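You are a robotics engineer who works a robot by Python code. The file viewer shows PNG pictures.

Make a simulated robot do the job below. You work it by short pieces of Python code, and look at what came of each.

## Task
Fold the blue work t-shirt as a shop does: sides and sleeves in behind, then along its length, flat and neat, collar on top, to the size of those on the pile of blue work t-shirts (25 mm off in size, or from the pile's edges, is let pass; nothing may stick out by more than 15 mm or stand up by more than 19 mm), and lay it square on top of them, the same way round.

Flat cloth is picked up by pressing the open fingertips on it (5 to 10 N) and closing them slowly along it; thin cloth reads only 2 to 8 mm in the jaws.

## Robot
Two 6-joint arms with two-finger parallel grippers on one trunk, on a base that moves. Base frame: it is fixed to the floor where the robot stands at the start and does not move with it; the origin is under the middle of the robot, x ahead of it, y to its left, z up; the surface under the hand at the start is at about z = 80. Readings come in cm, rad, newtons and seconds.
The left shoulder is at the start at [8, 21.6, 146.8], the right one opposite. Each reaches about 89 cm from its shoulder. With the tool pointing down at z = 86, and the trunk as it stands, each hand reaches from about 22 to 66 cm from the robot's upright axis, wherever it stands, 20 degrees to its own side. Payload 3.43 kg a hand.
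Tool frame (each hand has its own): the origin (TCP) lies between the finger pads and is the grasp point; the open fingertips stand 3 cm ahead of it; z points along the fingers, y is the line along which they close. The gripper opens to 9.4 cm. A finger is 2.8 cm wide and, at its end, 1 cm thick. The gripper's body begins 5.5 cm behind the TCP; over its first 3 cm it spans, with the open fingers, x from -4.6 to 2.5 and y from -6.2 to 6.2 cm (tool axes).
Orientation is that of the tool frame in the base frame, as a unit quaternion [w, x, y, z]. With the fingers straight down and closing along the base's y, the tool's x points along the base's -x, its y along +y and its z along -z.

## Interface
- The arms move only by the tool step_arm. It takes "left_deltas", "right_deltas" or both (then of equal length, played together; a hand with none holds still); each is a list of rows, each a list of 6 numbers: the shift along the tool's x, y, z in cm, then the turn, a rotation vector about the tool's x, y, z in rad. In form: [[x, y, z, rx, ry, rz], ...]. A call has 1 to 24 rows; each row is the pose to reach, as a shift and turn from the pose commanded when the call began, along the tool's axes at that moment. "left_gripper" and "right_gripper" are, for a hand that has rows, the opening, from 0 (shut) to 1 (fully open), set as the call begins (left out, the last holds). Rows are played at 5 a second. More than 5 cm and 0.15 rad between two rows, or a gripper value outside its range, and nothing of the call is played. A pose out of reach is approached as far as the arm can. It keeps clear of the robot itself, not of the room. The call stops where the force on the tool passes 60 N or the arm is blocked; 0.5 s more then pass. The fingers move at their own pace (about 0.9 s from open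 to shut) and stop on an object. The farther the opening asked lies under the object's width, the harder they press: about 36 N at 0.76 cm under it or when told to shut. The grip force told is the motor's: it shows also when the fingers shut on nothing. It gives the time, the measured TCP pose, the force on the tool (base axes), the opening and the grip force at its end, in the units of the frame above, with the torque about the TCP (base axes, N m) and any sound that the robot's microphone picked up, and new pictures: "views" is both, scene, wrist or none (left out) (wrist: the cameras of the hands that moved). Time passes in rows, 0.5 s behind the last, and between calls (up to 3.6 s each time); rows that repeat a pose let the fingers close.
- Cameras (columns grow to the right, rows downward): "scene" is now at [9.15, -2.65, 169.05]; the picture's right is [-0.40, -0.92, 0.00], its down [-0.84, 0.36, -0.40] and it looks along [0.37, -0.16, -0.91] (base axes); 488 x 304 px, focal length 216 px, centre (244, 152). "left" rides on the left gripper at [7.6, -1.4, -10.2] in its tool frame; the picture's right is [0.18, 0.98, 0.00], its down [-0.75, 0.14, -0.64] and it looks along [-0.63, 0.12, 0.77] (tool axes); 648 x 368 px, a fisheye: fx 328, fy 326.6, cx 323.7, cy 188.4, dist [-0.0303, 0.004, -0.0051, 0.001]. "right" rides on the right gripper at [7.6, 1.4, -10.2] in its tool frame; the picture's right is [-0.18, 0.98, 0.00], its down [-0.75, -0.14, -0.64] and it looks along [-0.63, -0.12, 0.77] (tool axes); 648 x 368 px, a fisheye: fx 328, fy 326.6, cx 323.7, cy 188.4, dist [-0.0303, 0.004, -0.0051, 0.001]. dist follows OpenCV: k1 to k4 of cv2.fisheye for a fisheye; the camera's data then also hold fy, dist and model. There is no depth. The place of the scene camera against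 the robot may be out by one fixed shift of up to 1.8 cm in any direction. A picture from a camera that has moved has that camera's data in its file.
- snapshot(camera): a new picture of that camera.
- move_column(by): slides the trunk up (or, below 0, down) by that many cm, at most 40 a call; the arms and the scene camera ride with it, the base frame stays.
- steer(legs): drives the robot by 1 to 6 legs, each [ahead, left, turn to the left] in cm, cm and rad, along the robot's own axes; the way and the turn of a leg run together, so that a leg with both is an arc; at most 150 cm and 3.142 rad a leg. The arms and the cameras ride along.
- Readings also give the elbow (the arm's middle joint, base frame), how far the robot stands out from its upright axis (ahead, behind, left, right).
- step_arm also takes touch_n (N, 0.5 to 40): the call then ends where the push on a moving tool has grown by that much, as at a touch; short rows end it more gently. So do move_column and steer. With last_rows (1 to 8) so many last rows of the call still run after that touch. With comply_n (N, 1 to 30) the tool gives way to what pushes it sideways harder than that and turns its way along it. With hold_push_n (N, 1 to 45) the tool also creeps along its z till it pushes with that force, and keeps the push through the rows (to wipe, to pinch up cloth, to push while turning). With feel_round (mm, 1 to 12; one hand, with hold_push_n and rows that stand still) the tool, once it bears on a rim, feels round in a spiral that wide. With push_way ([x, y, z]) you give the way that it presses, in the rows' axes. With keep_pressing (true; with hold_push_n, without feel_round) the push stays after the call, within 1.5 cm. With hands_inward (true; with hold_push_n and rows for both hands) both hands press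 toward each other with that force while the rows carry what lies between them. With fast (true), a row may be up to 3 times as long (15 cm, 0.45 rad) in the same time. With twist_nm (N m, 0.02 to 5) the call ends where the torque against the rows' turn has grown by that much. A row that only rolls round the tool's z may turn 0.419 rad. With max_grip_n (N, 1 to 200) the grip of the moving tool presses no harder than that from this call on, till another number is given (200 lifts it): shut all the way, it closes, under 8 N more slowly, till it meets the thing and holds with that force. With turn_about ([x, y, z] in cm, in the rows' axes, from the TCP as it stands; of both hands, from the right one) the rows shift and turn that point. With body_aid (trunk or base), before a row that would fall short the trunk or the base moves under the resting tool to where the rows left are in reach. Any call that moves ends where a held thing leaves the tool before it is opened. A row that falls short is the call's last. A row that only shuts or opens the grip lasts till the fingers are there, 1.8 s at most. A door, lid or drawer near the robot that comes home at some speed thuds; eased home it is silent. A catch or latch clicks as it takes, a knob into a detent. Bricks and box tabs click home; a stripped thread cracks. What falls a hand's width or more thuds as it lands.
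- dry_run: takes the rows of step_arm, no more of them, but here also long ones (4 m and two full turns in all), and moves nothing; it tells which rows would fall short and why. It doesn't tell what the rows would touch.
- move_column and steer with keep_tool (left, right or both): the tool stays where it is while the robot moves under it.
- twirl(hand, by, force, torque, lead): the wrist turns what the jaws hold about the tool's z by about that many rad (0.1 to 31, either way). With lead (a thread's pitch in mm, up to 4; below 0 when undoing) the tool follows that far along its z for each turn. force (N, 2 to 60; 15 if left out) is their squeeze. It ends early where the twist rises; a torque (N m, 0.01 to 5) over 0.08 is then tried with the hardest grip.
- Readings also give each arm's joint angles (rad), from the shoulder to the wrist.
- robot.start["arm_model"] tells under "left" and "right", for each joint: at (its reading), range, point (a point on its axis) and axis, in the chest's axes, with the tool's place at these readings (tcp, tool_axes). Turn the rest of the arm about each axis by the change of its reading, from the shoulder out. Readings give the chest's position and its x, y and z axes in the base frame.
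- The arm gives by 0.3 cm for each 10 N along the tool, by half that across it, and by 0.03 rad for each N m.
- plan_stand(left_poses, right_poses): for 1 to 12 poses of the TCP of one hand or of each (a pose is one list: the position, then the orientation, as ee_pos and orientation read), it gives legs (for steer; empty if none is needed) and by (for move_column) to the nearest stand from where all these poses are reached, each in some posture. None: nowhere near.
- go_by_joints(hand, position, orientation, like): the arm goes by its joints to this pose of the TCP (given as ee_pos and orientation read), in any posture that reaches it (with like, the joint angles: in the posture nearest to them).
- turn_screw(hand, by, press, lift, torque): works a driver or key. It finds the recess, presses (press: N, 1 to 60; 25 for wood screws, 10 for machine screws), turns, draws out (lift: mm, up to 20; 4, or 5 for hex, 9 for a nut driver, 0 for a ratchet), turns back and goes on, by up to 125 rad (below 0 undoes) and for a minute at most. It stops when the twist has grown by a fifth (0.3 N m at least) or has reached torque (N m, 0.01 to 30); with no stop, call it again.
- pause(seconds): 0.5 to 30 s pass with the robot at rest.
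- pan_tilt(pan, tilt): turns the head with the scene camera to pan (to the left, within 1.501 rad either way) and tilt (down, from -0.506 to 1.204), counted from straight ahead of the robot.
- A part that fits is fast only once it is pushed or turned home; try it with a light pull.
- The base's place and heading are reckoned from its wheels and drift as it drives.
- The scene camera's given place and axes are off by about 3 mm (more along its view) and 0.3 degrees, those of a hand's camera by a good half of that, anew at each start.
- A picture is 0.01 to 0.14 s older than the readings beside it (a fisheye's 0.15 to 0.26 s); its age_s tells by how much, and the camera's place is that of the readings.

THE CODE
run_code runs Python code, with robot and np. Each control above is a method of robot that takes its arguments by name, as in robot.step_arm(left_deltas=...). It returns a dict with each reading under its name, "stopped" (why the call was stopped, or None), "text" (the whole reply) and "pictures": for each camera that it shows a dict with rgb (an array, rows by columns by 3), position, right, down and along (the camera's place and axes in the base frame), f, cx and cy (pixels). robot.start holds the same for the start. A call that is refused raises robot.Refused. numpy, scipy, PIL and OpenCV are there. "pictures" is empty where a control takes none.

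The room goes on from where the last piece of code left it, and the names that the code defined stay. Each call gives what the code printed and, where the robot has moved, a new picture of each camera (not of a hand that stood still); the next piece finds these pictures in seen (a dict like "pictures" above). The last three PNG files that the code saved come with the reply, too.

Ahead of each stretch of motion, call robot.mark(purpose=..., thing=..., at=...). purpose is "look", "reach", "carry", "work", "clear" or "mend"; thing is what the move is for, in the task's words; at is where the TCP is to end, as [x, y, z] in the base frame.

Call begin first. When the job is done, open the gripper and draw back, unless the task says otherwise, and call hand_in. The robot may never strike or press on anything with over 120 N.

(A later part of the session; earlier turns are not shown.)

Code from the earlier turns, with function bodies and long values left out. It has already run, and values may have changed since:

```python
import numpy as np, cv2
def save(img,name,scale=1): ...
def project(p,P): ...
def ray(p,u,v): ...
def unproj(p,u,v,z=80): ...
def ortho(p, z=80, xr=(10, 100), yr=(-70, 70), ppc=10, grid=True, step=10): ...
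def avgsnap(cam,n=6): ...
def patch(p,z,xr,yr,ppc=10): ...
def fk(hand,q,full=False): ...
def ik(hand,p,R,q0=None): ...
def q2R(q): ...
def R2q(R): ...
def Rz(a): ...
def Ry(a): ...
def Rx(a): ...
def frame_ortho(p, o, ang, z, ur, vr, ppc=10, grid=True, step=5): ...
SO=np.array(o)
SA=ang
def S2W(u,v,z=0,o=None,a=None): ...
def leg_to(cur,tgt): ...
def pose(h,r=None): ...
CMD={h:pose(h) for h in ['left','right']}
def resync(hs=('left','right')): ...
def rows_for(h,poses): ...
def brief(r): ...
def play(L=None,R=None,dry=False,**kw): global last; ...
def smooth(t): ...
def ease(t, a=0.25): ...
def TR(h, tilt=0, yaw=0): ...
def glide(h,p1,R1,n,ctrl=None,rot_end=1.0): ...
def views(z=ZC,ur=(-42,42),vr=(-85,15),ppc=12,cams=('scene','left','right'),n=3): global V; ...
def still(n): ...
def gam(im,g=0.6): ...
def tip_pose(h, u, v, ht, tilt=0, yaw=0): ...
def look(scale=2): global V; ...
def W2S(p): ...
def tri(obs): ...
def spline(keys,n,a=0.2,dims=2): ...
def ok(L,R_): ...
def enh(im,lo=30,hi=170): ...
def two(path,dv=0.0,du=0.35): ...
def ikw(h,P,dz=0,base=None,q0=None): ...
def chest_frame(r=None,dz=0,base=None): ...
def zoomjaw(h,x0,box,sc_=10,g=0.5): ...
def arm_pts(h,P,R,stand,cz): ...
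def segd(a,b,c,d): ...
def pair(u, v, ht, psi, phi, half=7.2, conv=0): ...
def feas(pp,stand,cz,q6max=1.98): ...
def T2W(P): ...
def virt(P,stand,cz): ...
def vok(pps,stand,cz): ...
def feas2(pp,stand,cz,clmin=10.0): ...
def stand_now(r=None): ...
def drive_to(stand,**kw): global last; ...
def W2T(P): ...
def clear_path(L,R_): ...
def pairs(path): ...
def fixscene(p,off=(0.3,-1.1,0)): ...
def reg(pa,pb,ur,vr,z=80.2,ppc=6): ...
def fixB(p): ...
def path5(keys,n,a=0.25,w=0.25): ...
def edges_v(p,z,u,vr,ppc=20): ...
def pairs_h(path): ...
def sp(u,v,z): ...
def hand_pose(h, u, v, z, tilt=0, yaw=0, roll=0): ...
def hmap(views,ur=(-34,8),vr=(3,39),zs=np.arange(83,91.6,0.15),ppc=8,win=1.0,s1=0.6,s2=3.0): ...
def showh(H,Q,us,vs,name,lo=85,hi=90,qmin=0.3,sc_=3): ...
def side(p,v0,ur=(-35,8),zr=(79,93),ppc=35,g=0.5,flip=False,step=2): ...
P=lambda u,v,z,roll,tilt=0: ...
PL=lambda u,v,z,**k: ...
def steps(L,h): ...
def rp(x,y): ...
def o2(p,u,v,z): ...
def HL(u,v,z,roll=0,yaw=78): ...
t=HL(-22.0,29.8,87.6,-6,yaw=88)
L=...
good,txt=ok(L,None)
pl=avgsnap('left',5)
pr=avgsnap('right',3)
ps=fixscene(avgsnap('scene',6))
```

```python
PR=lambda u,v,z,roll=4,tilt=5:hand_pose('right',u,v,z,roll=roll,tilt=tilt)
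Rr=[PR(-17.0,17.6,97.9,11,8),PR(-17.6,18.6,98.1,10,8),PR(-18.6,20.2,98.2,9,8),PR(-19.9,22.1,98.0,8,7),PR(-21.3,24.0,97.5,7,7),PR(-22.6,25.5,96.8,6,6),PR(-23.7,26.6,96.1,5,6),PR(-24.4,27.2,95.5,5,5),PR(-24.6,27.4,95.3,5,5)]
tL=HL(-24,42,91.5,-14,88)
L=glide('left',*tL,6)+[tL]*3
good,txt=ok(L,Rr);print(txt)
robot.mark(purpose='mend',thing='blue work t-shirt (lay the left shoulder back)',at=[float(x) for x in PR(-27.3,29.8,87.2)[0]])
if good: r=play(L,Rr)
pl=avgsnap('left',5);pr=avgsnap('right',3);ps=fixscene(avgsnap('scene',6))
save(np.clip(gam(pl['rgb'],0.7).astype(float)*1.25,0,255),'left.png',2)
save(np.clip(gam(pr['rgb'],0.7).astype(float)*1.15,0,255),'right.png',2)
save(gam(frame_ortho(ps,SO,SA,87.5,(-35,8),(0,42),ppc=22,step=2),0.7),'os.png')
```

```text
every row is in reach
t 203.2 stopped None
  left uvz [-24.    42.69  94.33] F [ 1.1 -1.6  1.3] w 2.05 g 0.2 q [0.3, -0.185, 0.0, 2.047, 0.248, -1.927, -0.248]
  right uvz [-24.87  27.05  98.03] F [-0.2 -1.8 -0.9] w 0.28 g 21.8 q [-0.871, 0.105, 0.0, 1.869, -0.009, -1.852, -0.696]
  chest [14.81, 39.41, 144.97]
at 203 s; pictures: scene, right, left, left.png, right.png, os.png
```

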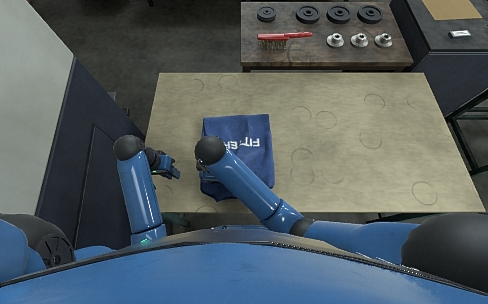

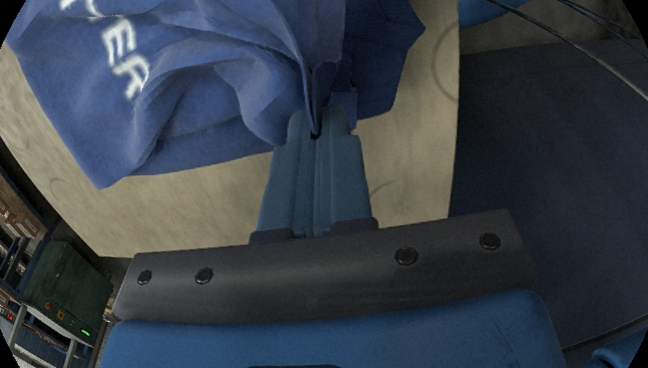

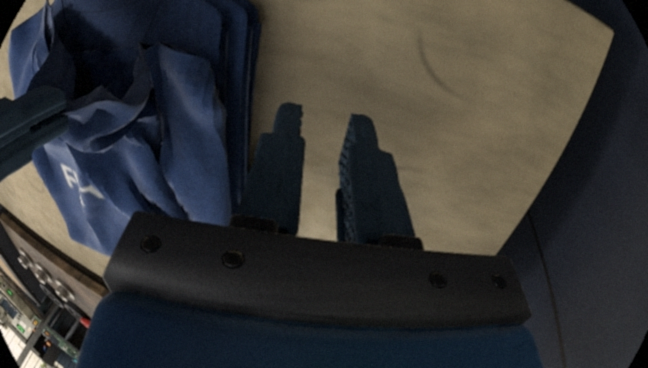

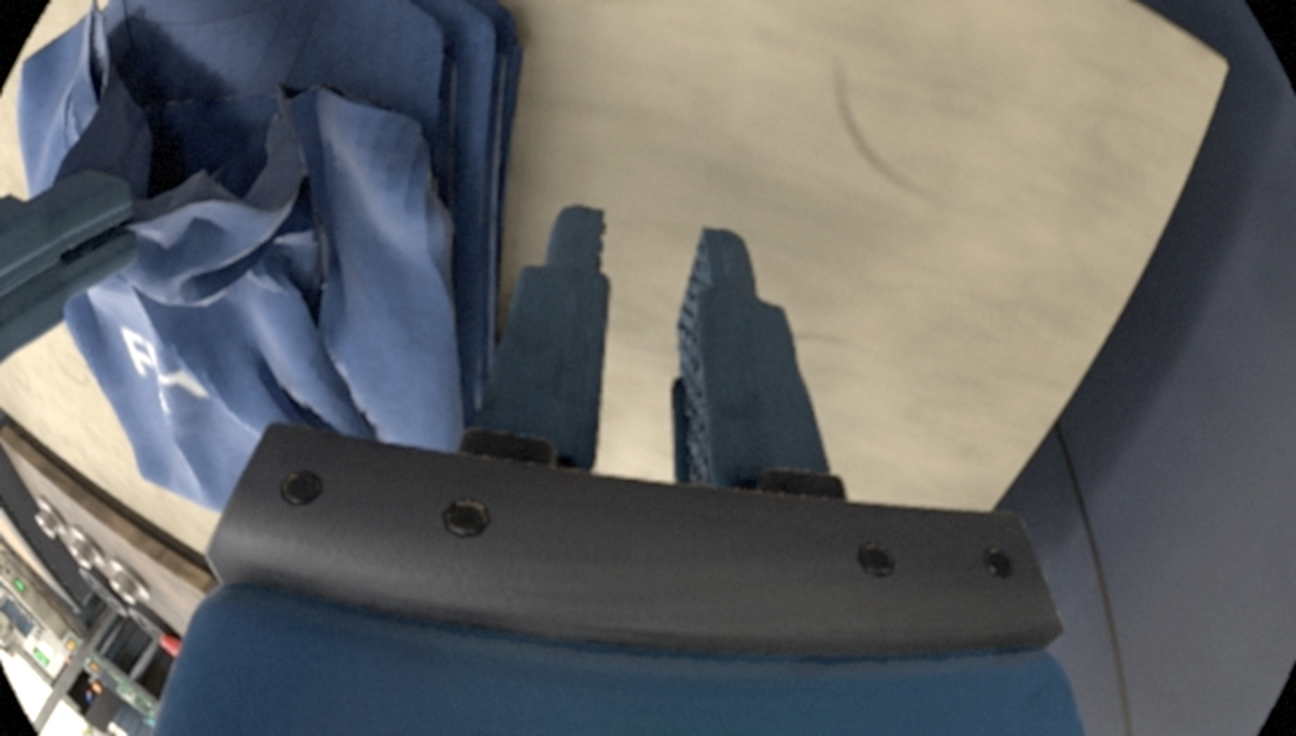

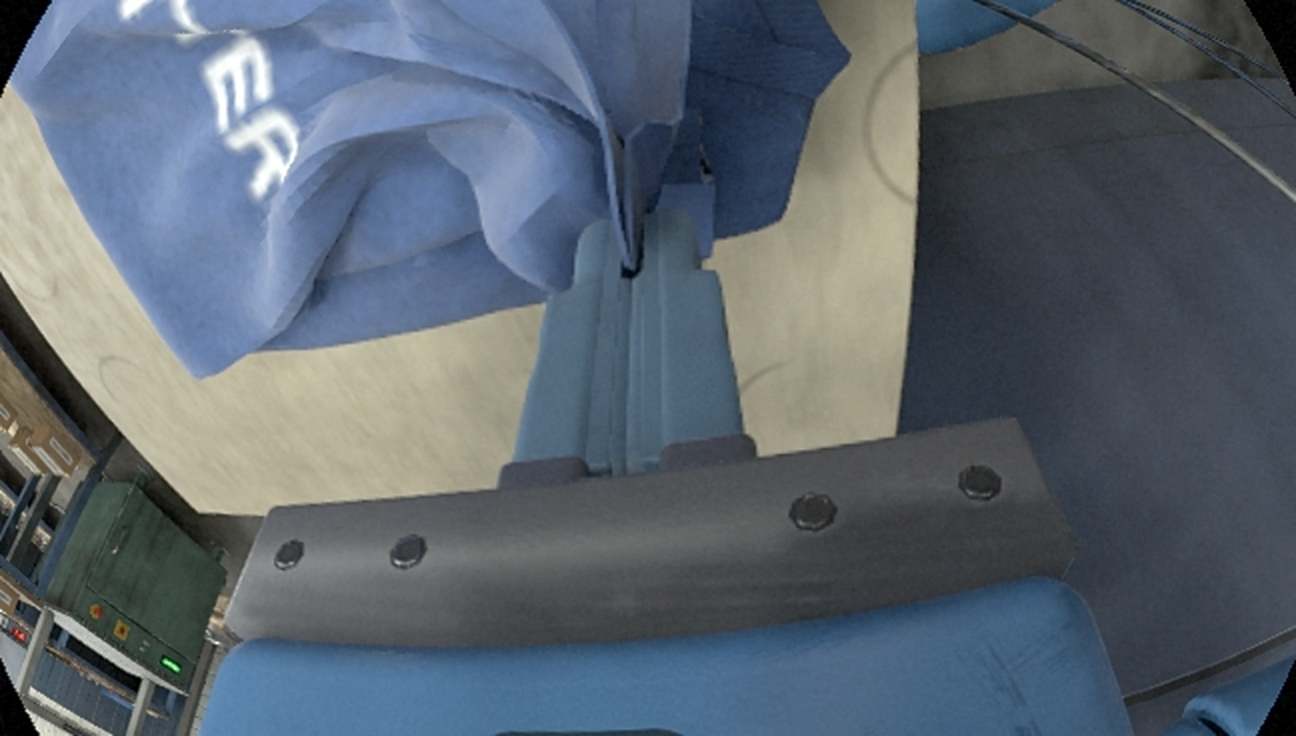

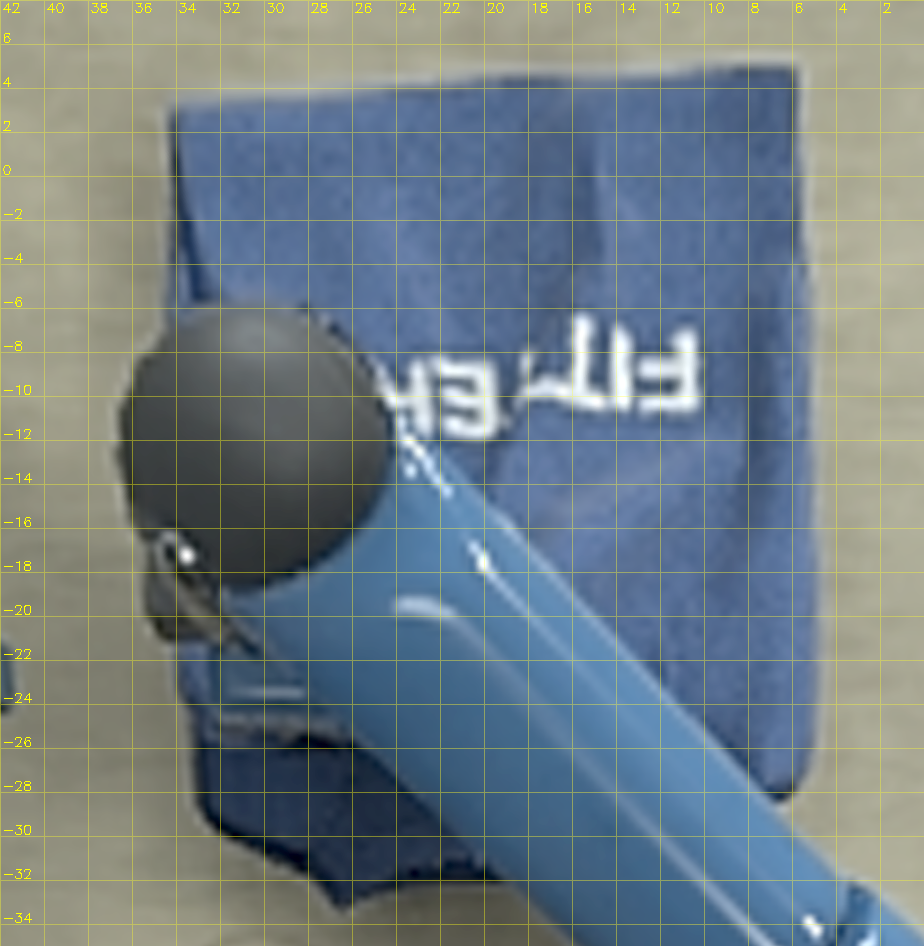

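```python
pl=avgsnap('left',10);pr=avgsnap('right',6)
save(np.clip(gam(pl['rgb'][0:260,0:270],0.7).astype(float)*1.35,0,255),'lc.png',4.5)
save(np.clip(gam(frame_ortho(pl,SO,SA,88,(-34,6),(8,38),ppc=28,step=2),0.6).astype(float)*1.15,0,255),'ol.png')
save(gam(frame_ortho(pr,SO,SA,88,(-34,6),(12,40),ppc=28,step=2),0.6),'or.png')
print(np.round(W2S(np.array(pl['position'])),1),np.round(W2S(np.array(pr['position'])),1))
```

```text
[-31.5  43.9 104.5] [-27.3  18.6 107.4]
at 203 s; pictures: lc.png, ol.png, or.png
```

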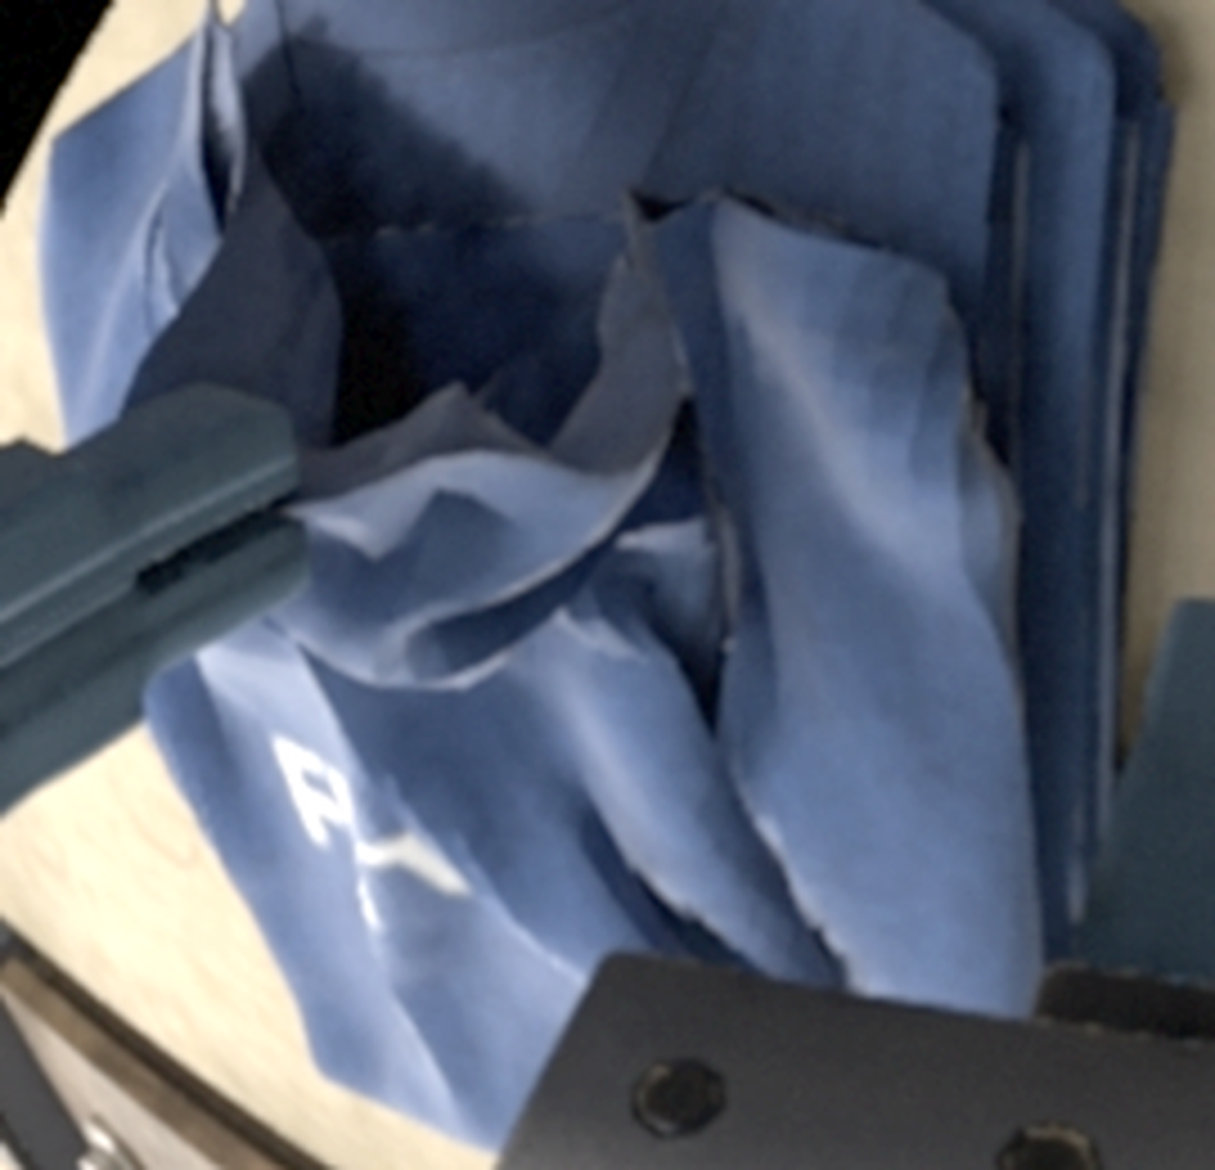

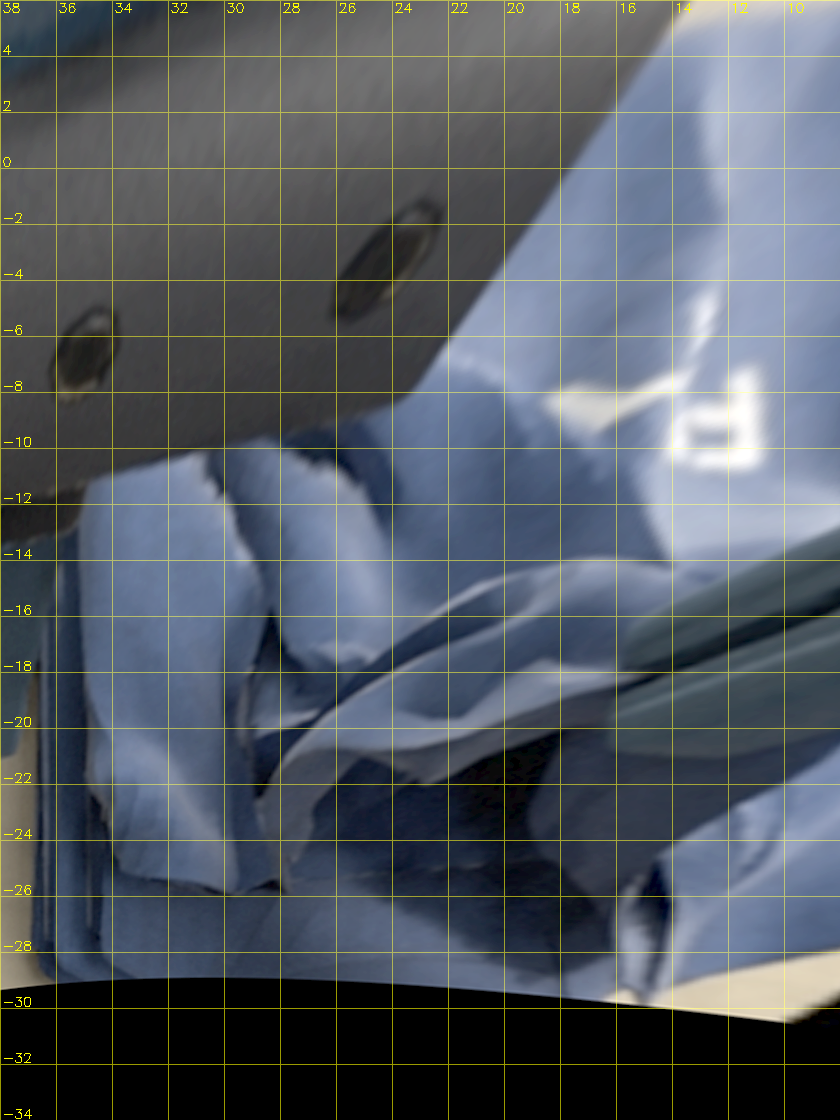

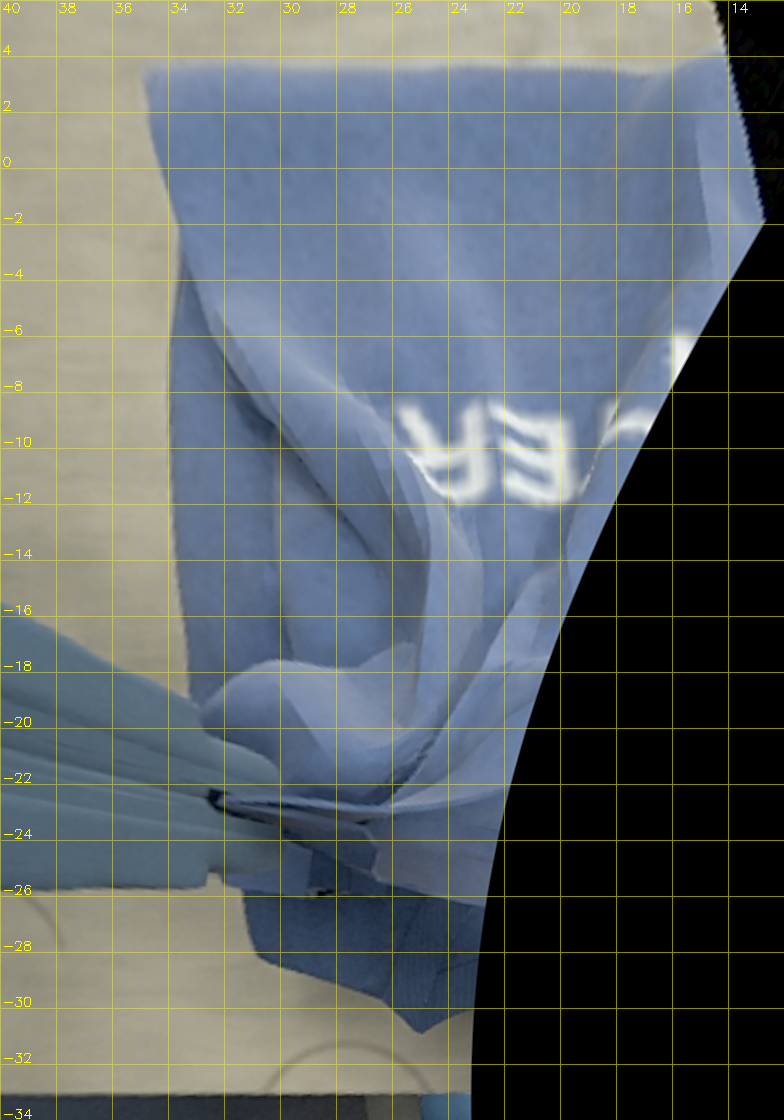

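```python
Rr=[PR(-25.0,27.9,95.3),PR(-25.9,28.9,95.0),PR(-26.8,29.8,94.2),PR(-27.4,30.5,93.0),PR(-27.7,30.9,91.9),PR(-27.8,31.0,91.2)]
good,txt=ok(None,Rr);print(txt)
if good: r=play(None,Rr)
pl=avgsnap('left',8);pr=avgsnap('right',4);ps=fixscene(avgsnap('scene',6))
save(np.clip(gam(pl['rgb'][0:260,0:300],0.7).astype(float)*1.35,0,255),'lc.png',4)
save(np.clip(gam(pr['rgb'],0.7).astype(float)*1.15,0,255),'right.png',2)
save(gam(frame_ortho(ps,SO,SA,87.8,(-35,8),(0,42),ppc=22,step=2),0.7),'os.png')
```

```text
right hand would fall short: row 6 (row 6: the arm would meet the robot's body; short by 0.6 cm and 0.0 rad; no clear posture reaches the last pose from here; it does with the base 0.0 cm ahead and 10.0 to the left; it does with the tool turned by [-0.157, 0.209, 0.0] rad about the base axes; with body_aid the robot looks for a place from which the rows are in reach)
at 203 s; pictures: scene, lc.png, right.png, os.png
```

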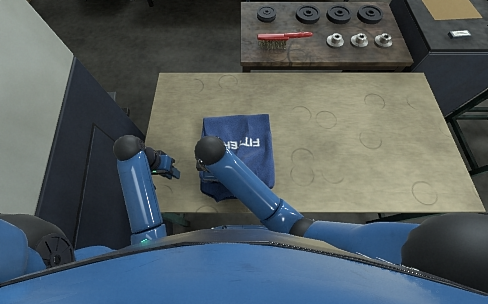

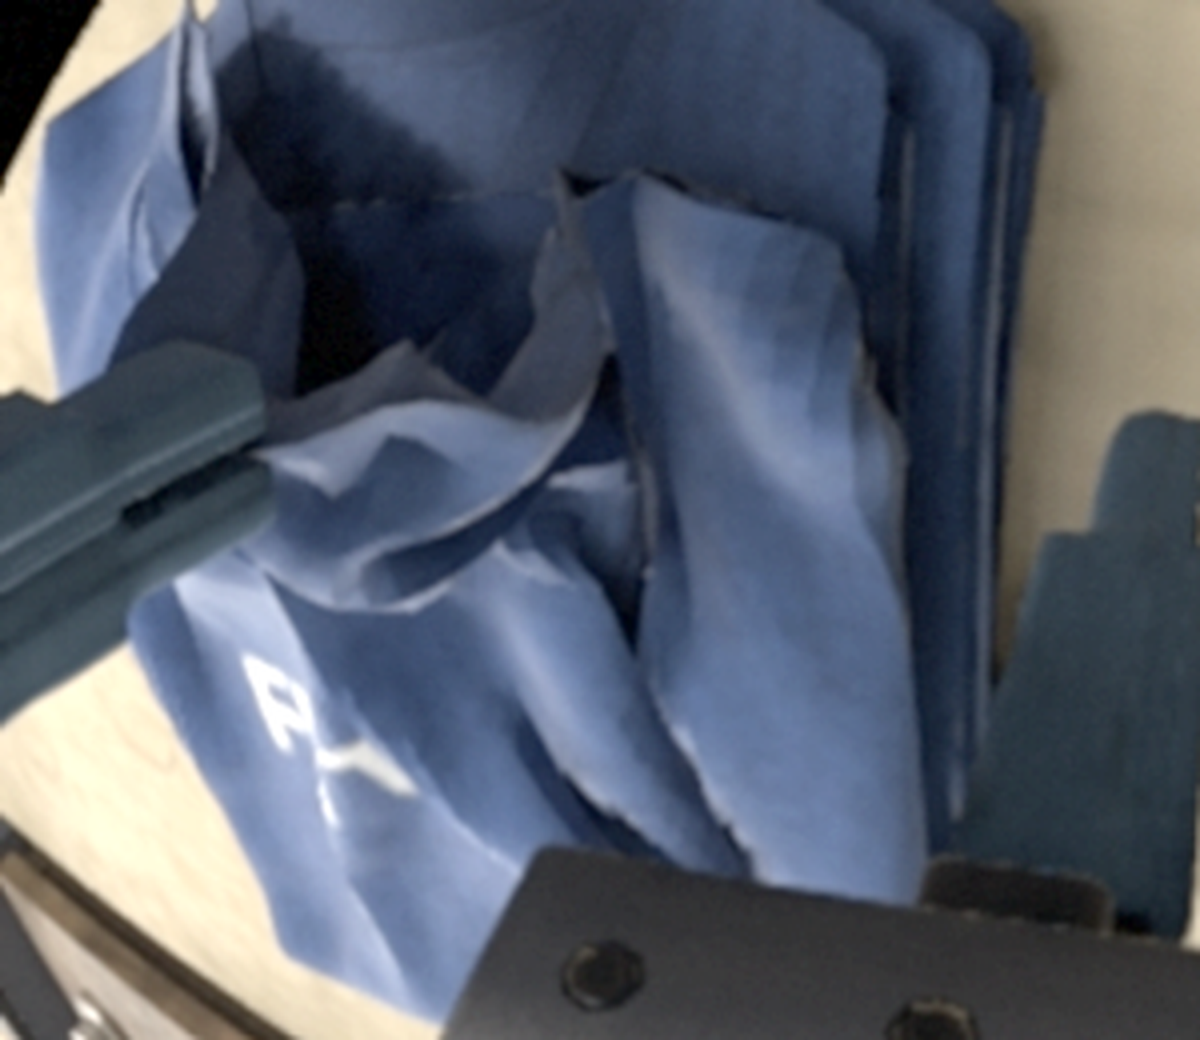

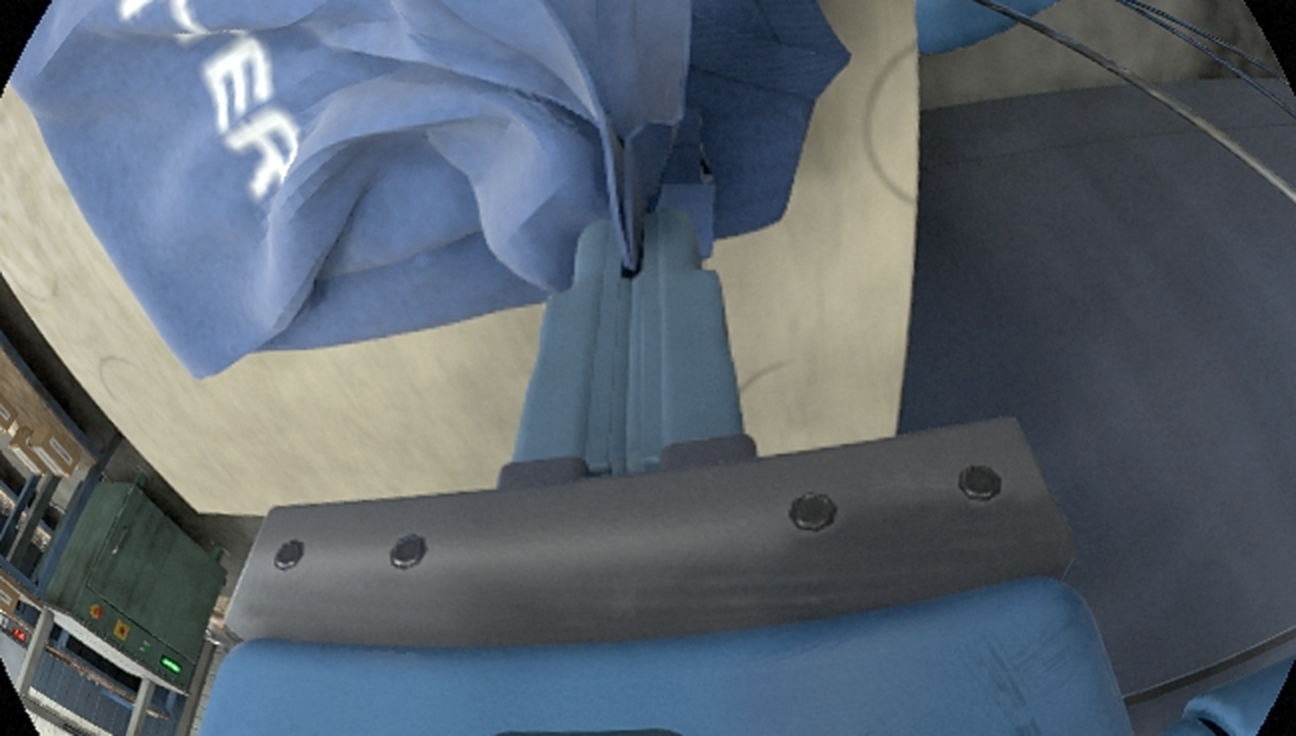

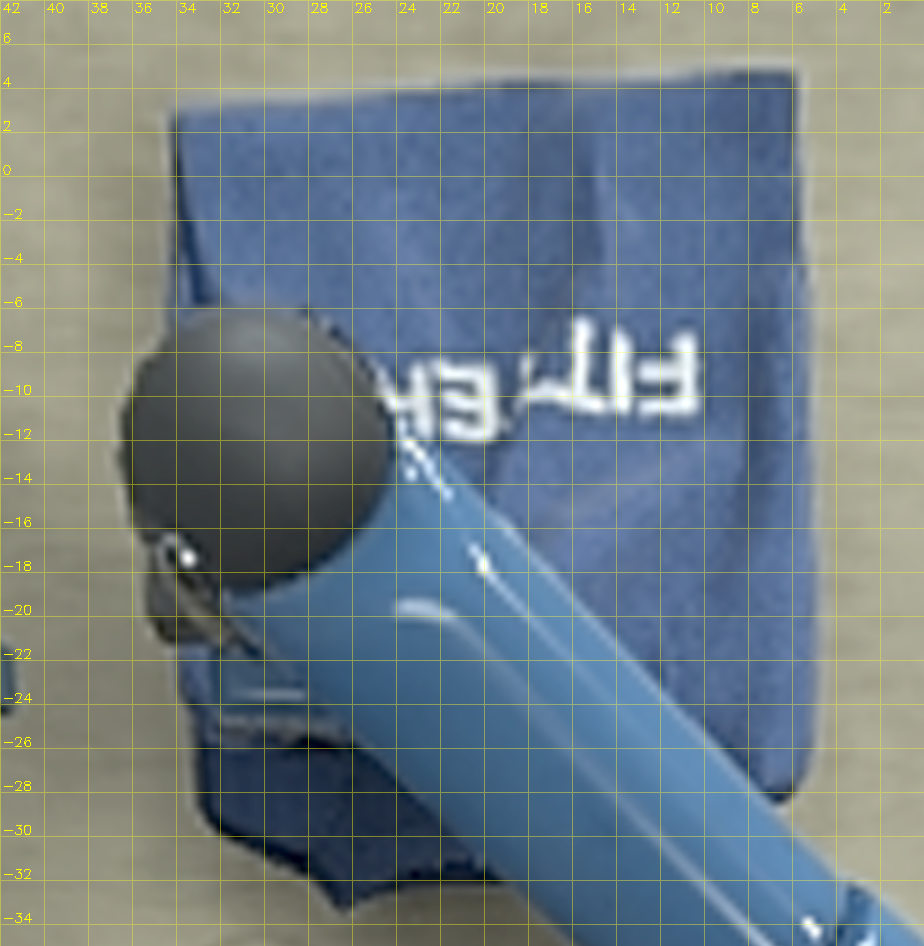

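```python
Rr=[PR(-25.0,27.9,95.3,7,4),PR(-25.9,28.9,95.0,10,3),PR(-26.8,29.8,94.2,13,2),PR(-27.4,30.5,93.0,16,1),PR(-27.7,30.9,91.9,18,0),PR(-27.8,31.0,91.2,19,0)]
good,txt=ok(None,Rr);print(txt)
print(ok(None,Rr+[PR(-27.7,30.8,89,16,0),PR(-27.6,30.5,87.3,12,0),PR(-30,30.5,87.3,12,0),PR(-32,30.5,88,14,0)])[1])
if good: r=play(None,Rr)
pl=avgsnap('left',8);pr=avgsnap('right',4);ps=fixscene(avgsnap('scene',6))
save(np.clip(gam(pl['rgb'][0:260,0:300],0.7).astype(float)*1.35,0,255),'lc.png',4)
save(np.clip(gam(pr['rgb'],0.7).astype(float)*1.15,0,255),'right.png',2)
save(gam(frame_ortho(ps,SO,SA,87.8,(-35,8),(0,42),ppc=22,step=2),0.7),'os.png')
```

```text
every row is in reach
every row is in reach
t 205.0 stopped None
  left uvz [-24.01  42.68  94.33] F [ 1.  -1.6  1.2] w 2.05 g 0.0 q [0.3, -0.185, 0.0, 2.047, 0.248, -1.927, -0.248]
  right uvz [-27.84  29.93  93.79] F [-0.4 -0.9 -1.8] w 0.25 g 20.6 q [-0.862, 0.014, 0.0, 1.812, 0.213, -1.573, -0.682]
  chest [14.8, 39.39, 144.97]
at 205 s; pictures: scene, right, lc.png, right.png, os.png
```

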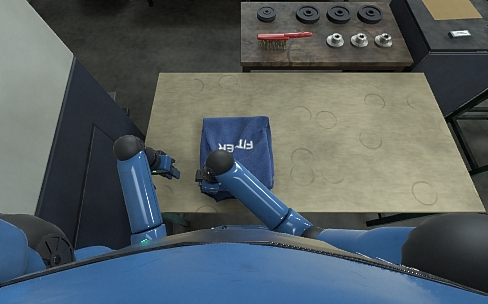

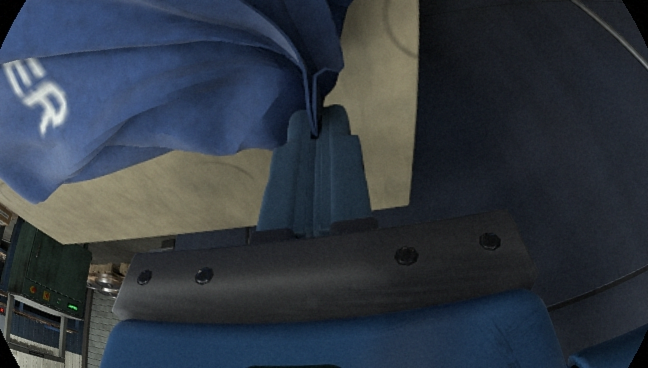

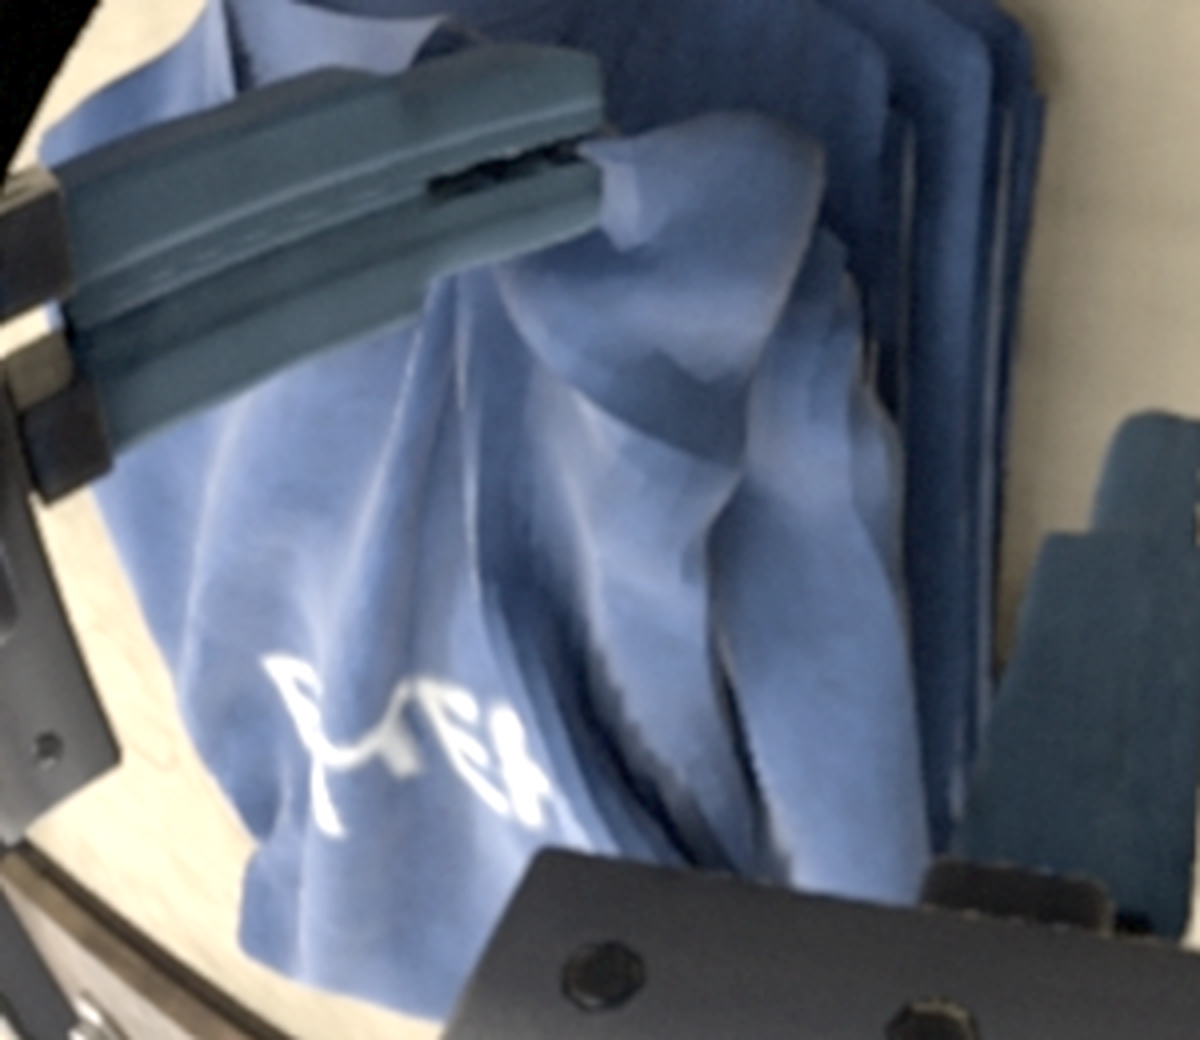

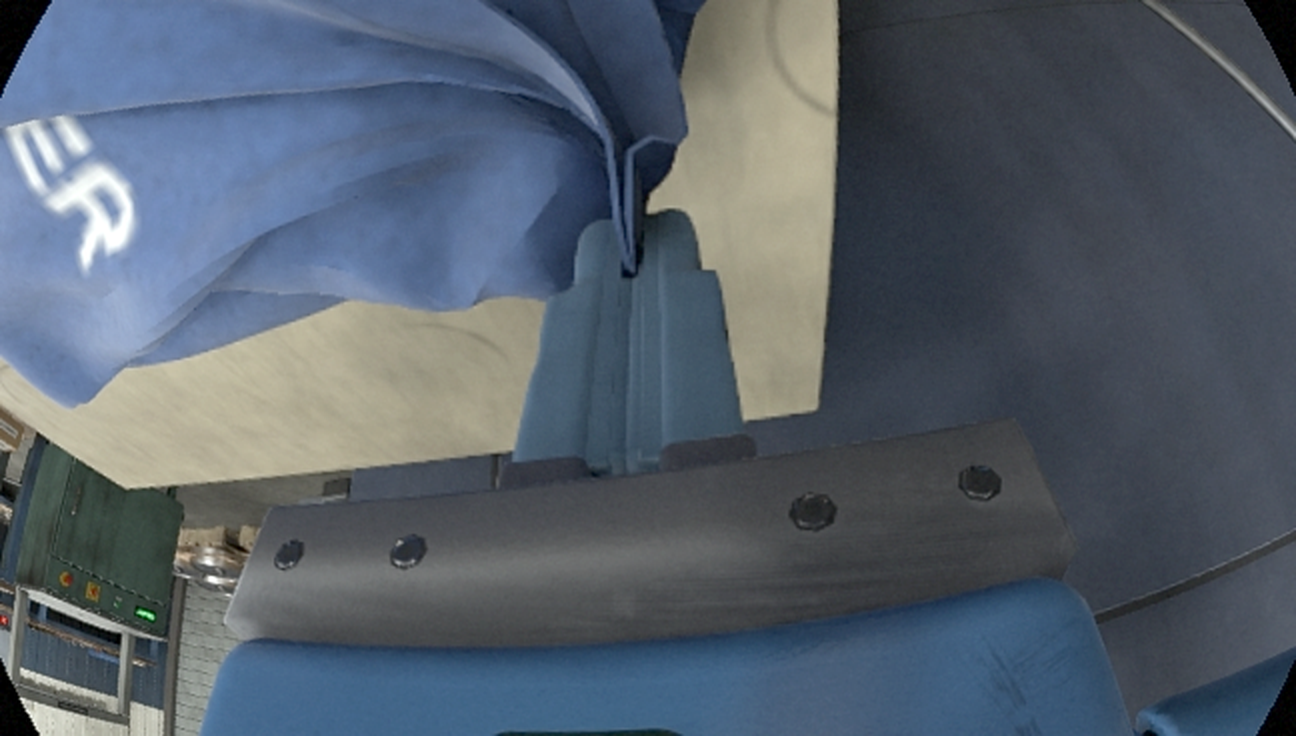

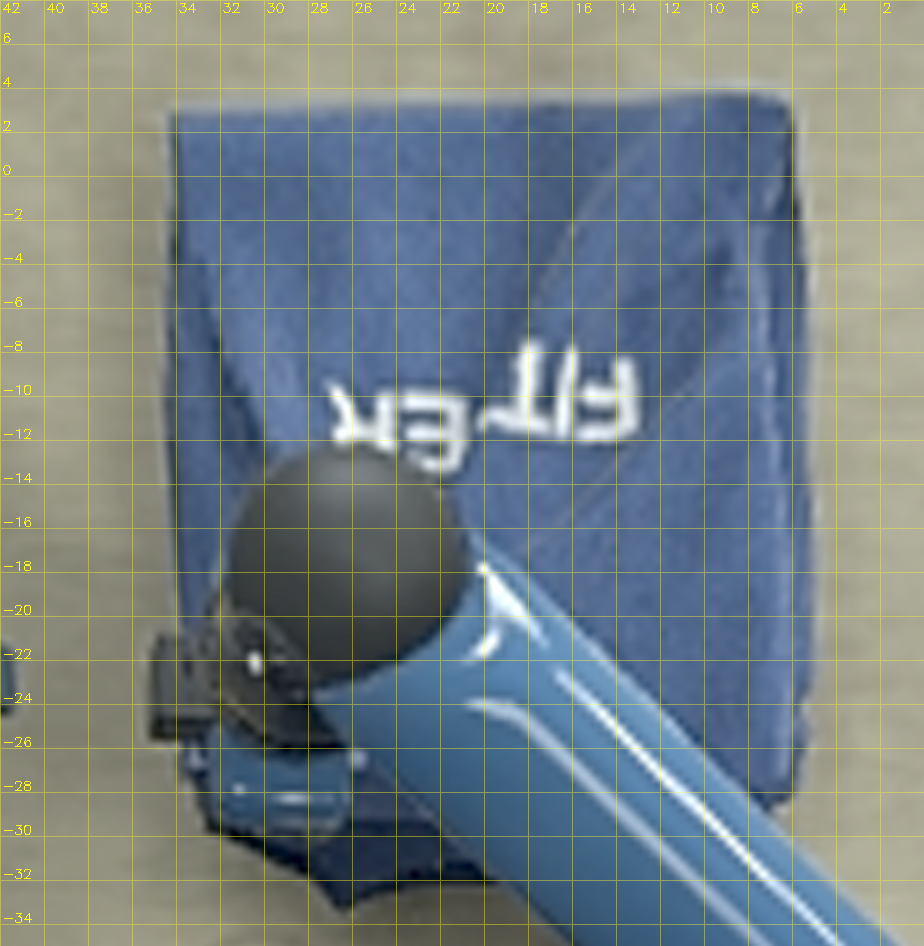

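```python
Rr=[PR(-27.7,31.0,90.3,18,0),PR(-27.4,30.9,89.1,16,0),PR(-27.1,30.7,88.1,14,0),PR(-26.9,30.5,87.5,12,0)]
good,txt=ok(None,Rr);print(txt)
if good: r=play(None,Rr)
pa=avgsnap('left',4)
Rr=[CMD['right'],PR(-27.3,30.5,87.5,12,0),PR(-27.9,30.5,87.5,12,0),PR(-28.5,30.5,87.4,12,0),PR(-28.7,30.5,87.4,12,0)]
robot.mark(purpose='clear',thing='blue work t-shirt (left shoulder)',at=[float(x) for x in Rr[-1][0]])
good,txt=ok(None,Rr);print(txt)
if good: r=play(None,Rr,right_gripper=0.36)
pl=avgsnap('left',6);pr=avgsnap('right',4);ps=fixscene(avgsnap('scene',6))
save(np.clip(gam(np.hstack([pa['rgb'][0:260,0:270],pl['rgb'][0:260,0:270]]),0.7).astype(float)*1.35,0,255),'lc.png',3)
save(np.clip(gam(pr['rgb'],0.7).astype(float)*1.15,0,255),'right.png',2)
save(gam(frame_ortho(ps,SO,SA,87.8,(-35,8),(0,42),ppc=22,step=2),0.7),'os.png')
```

```text
every row is in reach
t 206.2 stopped None
  left uvz [-24.02  42.7   94.33] F [ 1.  -1.6  1.3] w 2.05 g 0.0 q [0.3, -0.185, 0.0, 2.047, 0.248, -1.927, -0.248]
  right uvz [-26.92  29.82  90.22] F [-1.2 -1.8  0.1] w 0.25 g 21.6 q [-0.88, 0.068, 0.0, 1.656, 0.136, -1.559, -0.682]
  chest [14.8, 39.43, 144.98]
every row is in reach
t 208.1 stopped None
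  left uvz [-24.01  42.68  94.33] F [ 1.  -1.5  1.2] w 2.05 g 0.1 q [0.3, -0.185, 0.0, 2.047, 0.248, -1.927, -0.248]
  right uvz [-28.72  29.81  90.11] F [-0.6  0.5  0.5] w 3.35 g 0.0 q [-0.918, 0.037, 0.0, 1.689, 0.129, -1.555, -0.646]
  chest [14.8, 39.4, 144.97]
at 208 s; pictures: scene, right, lc.png, right.png, os.png
```

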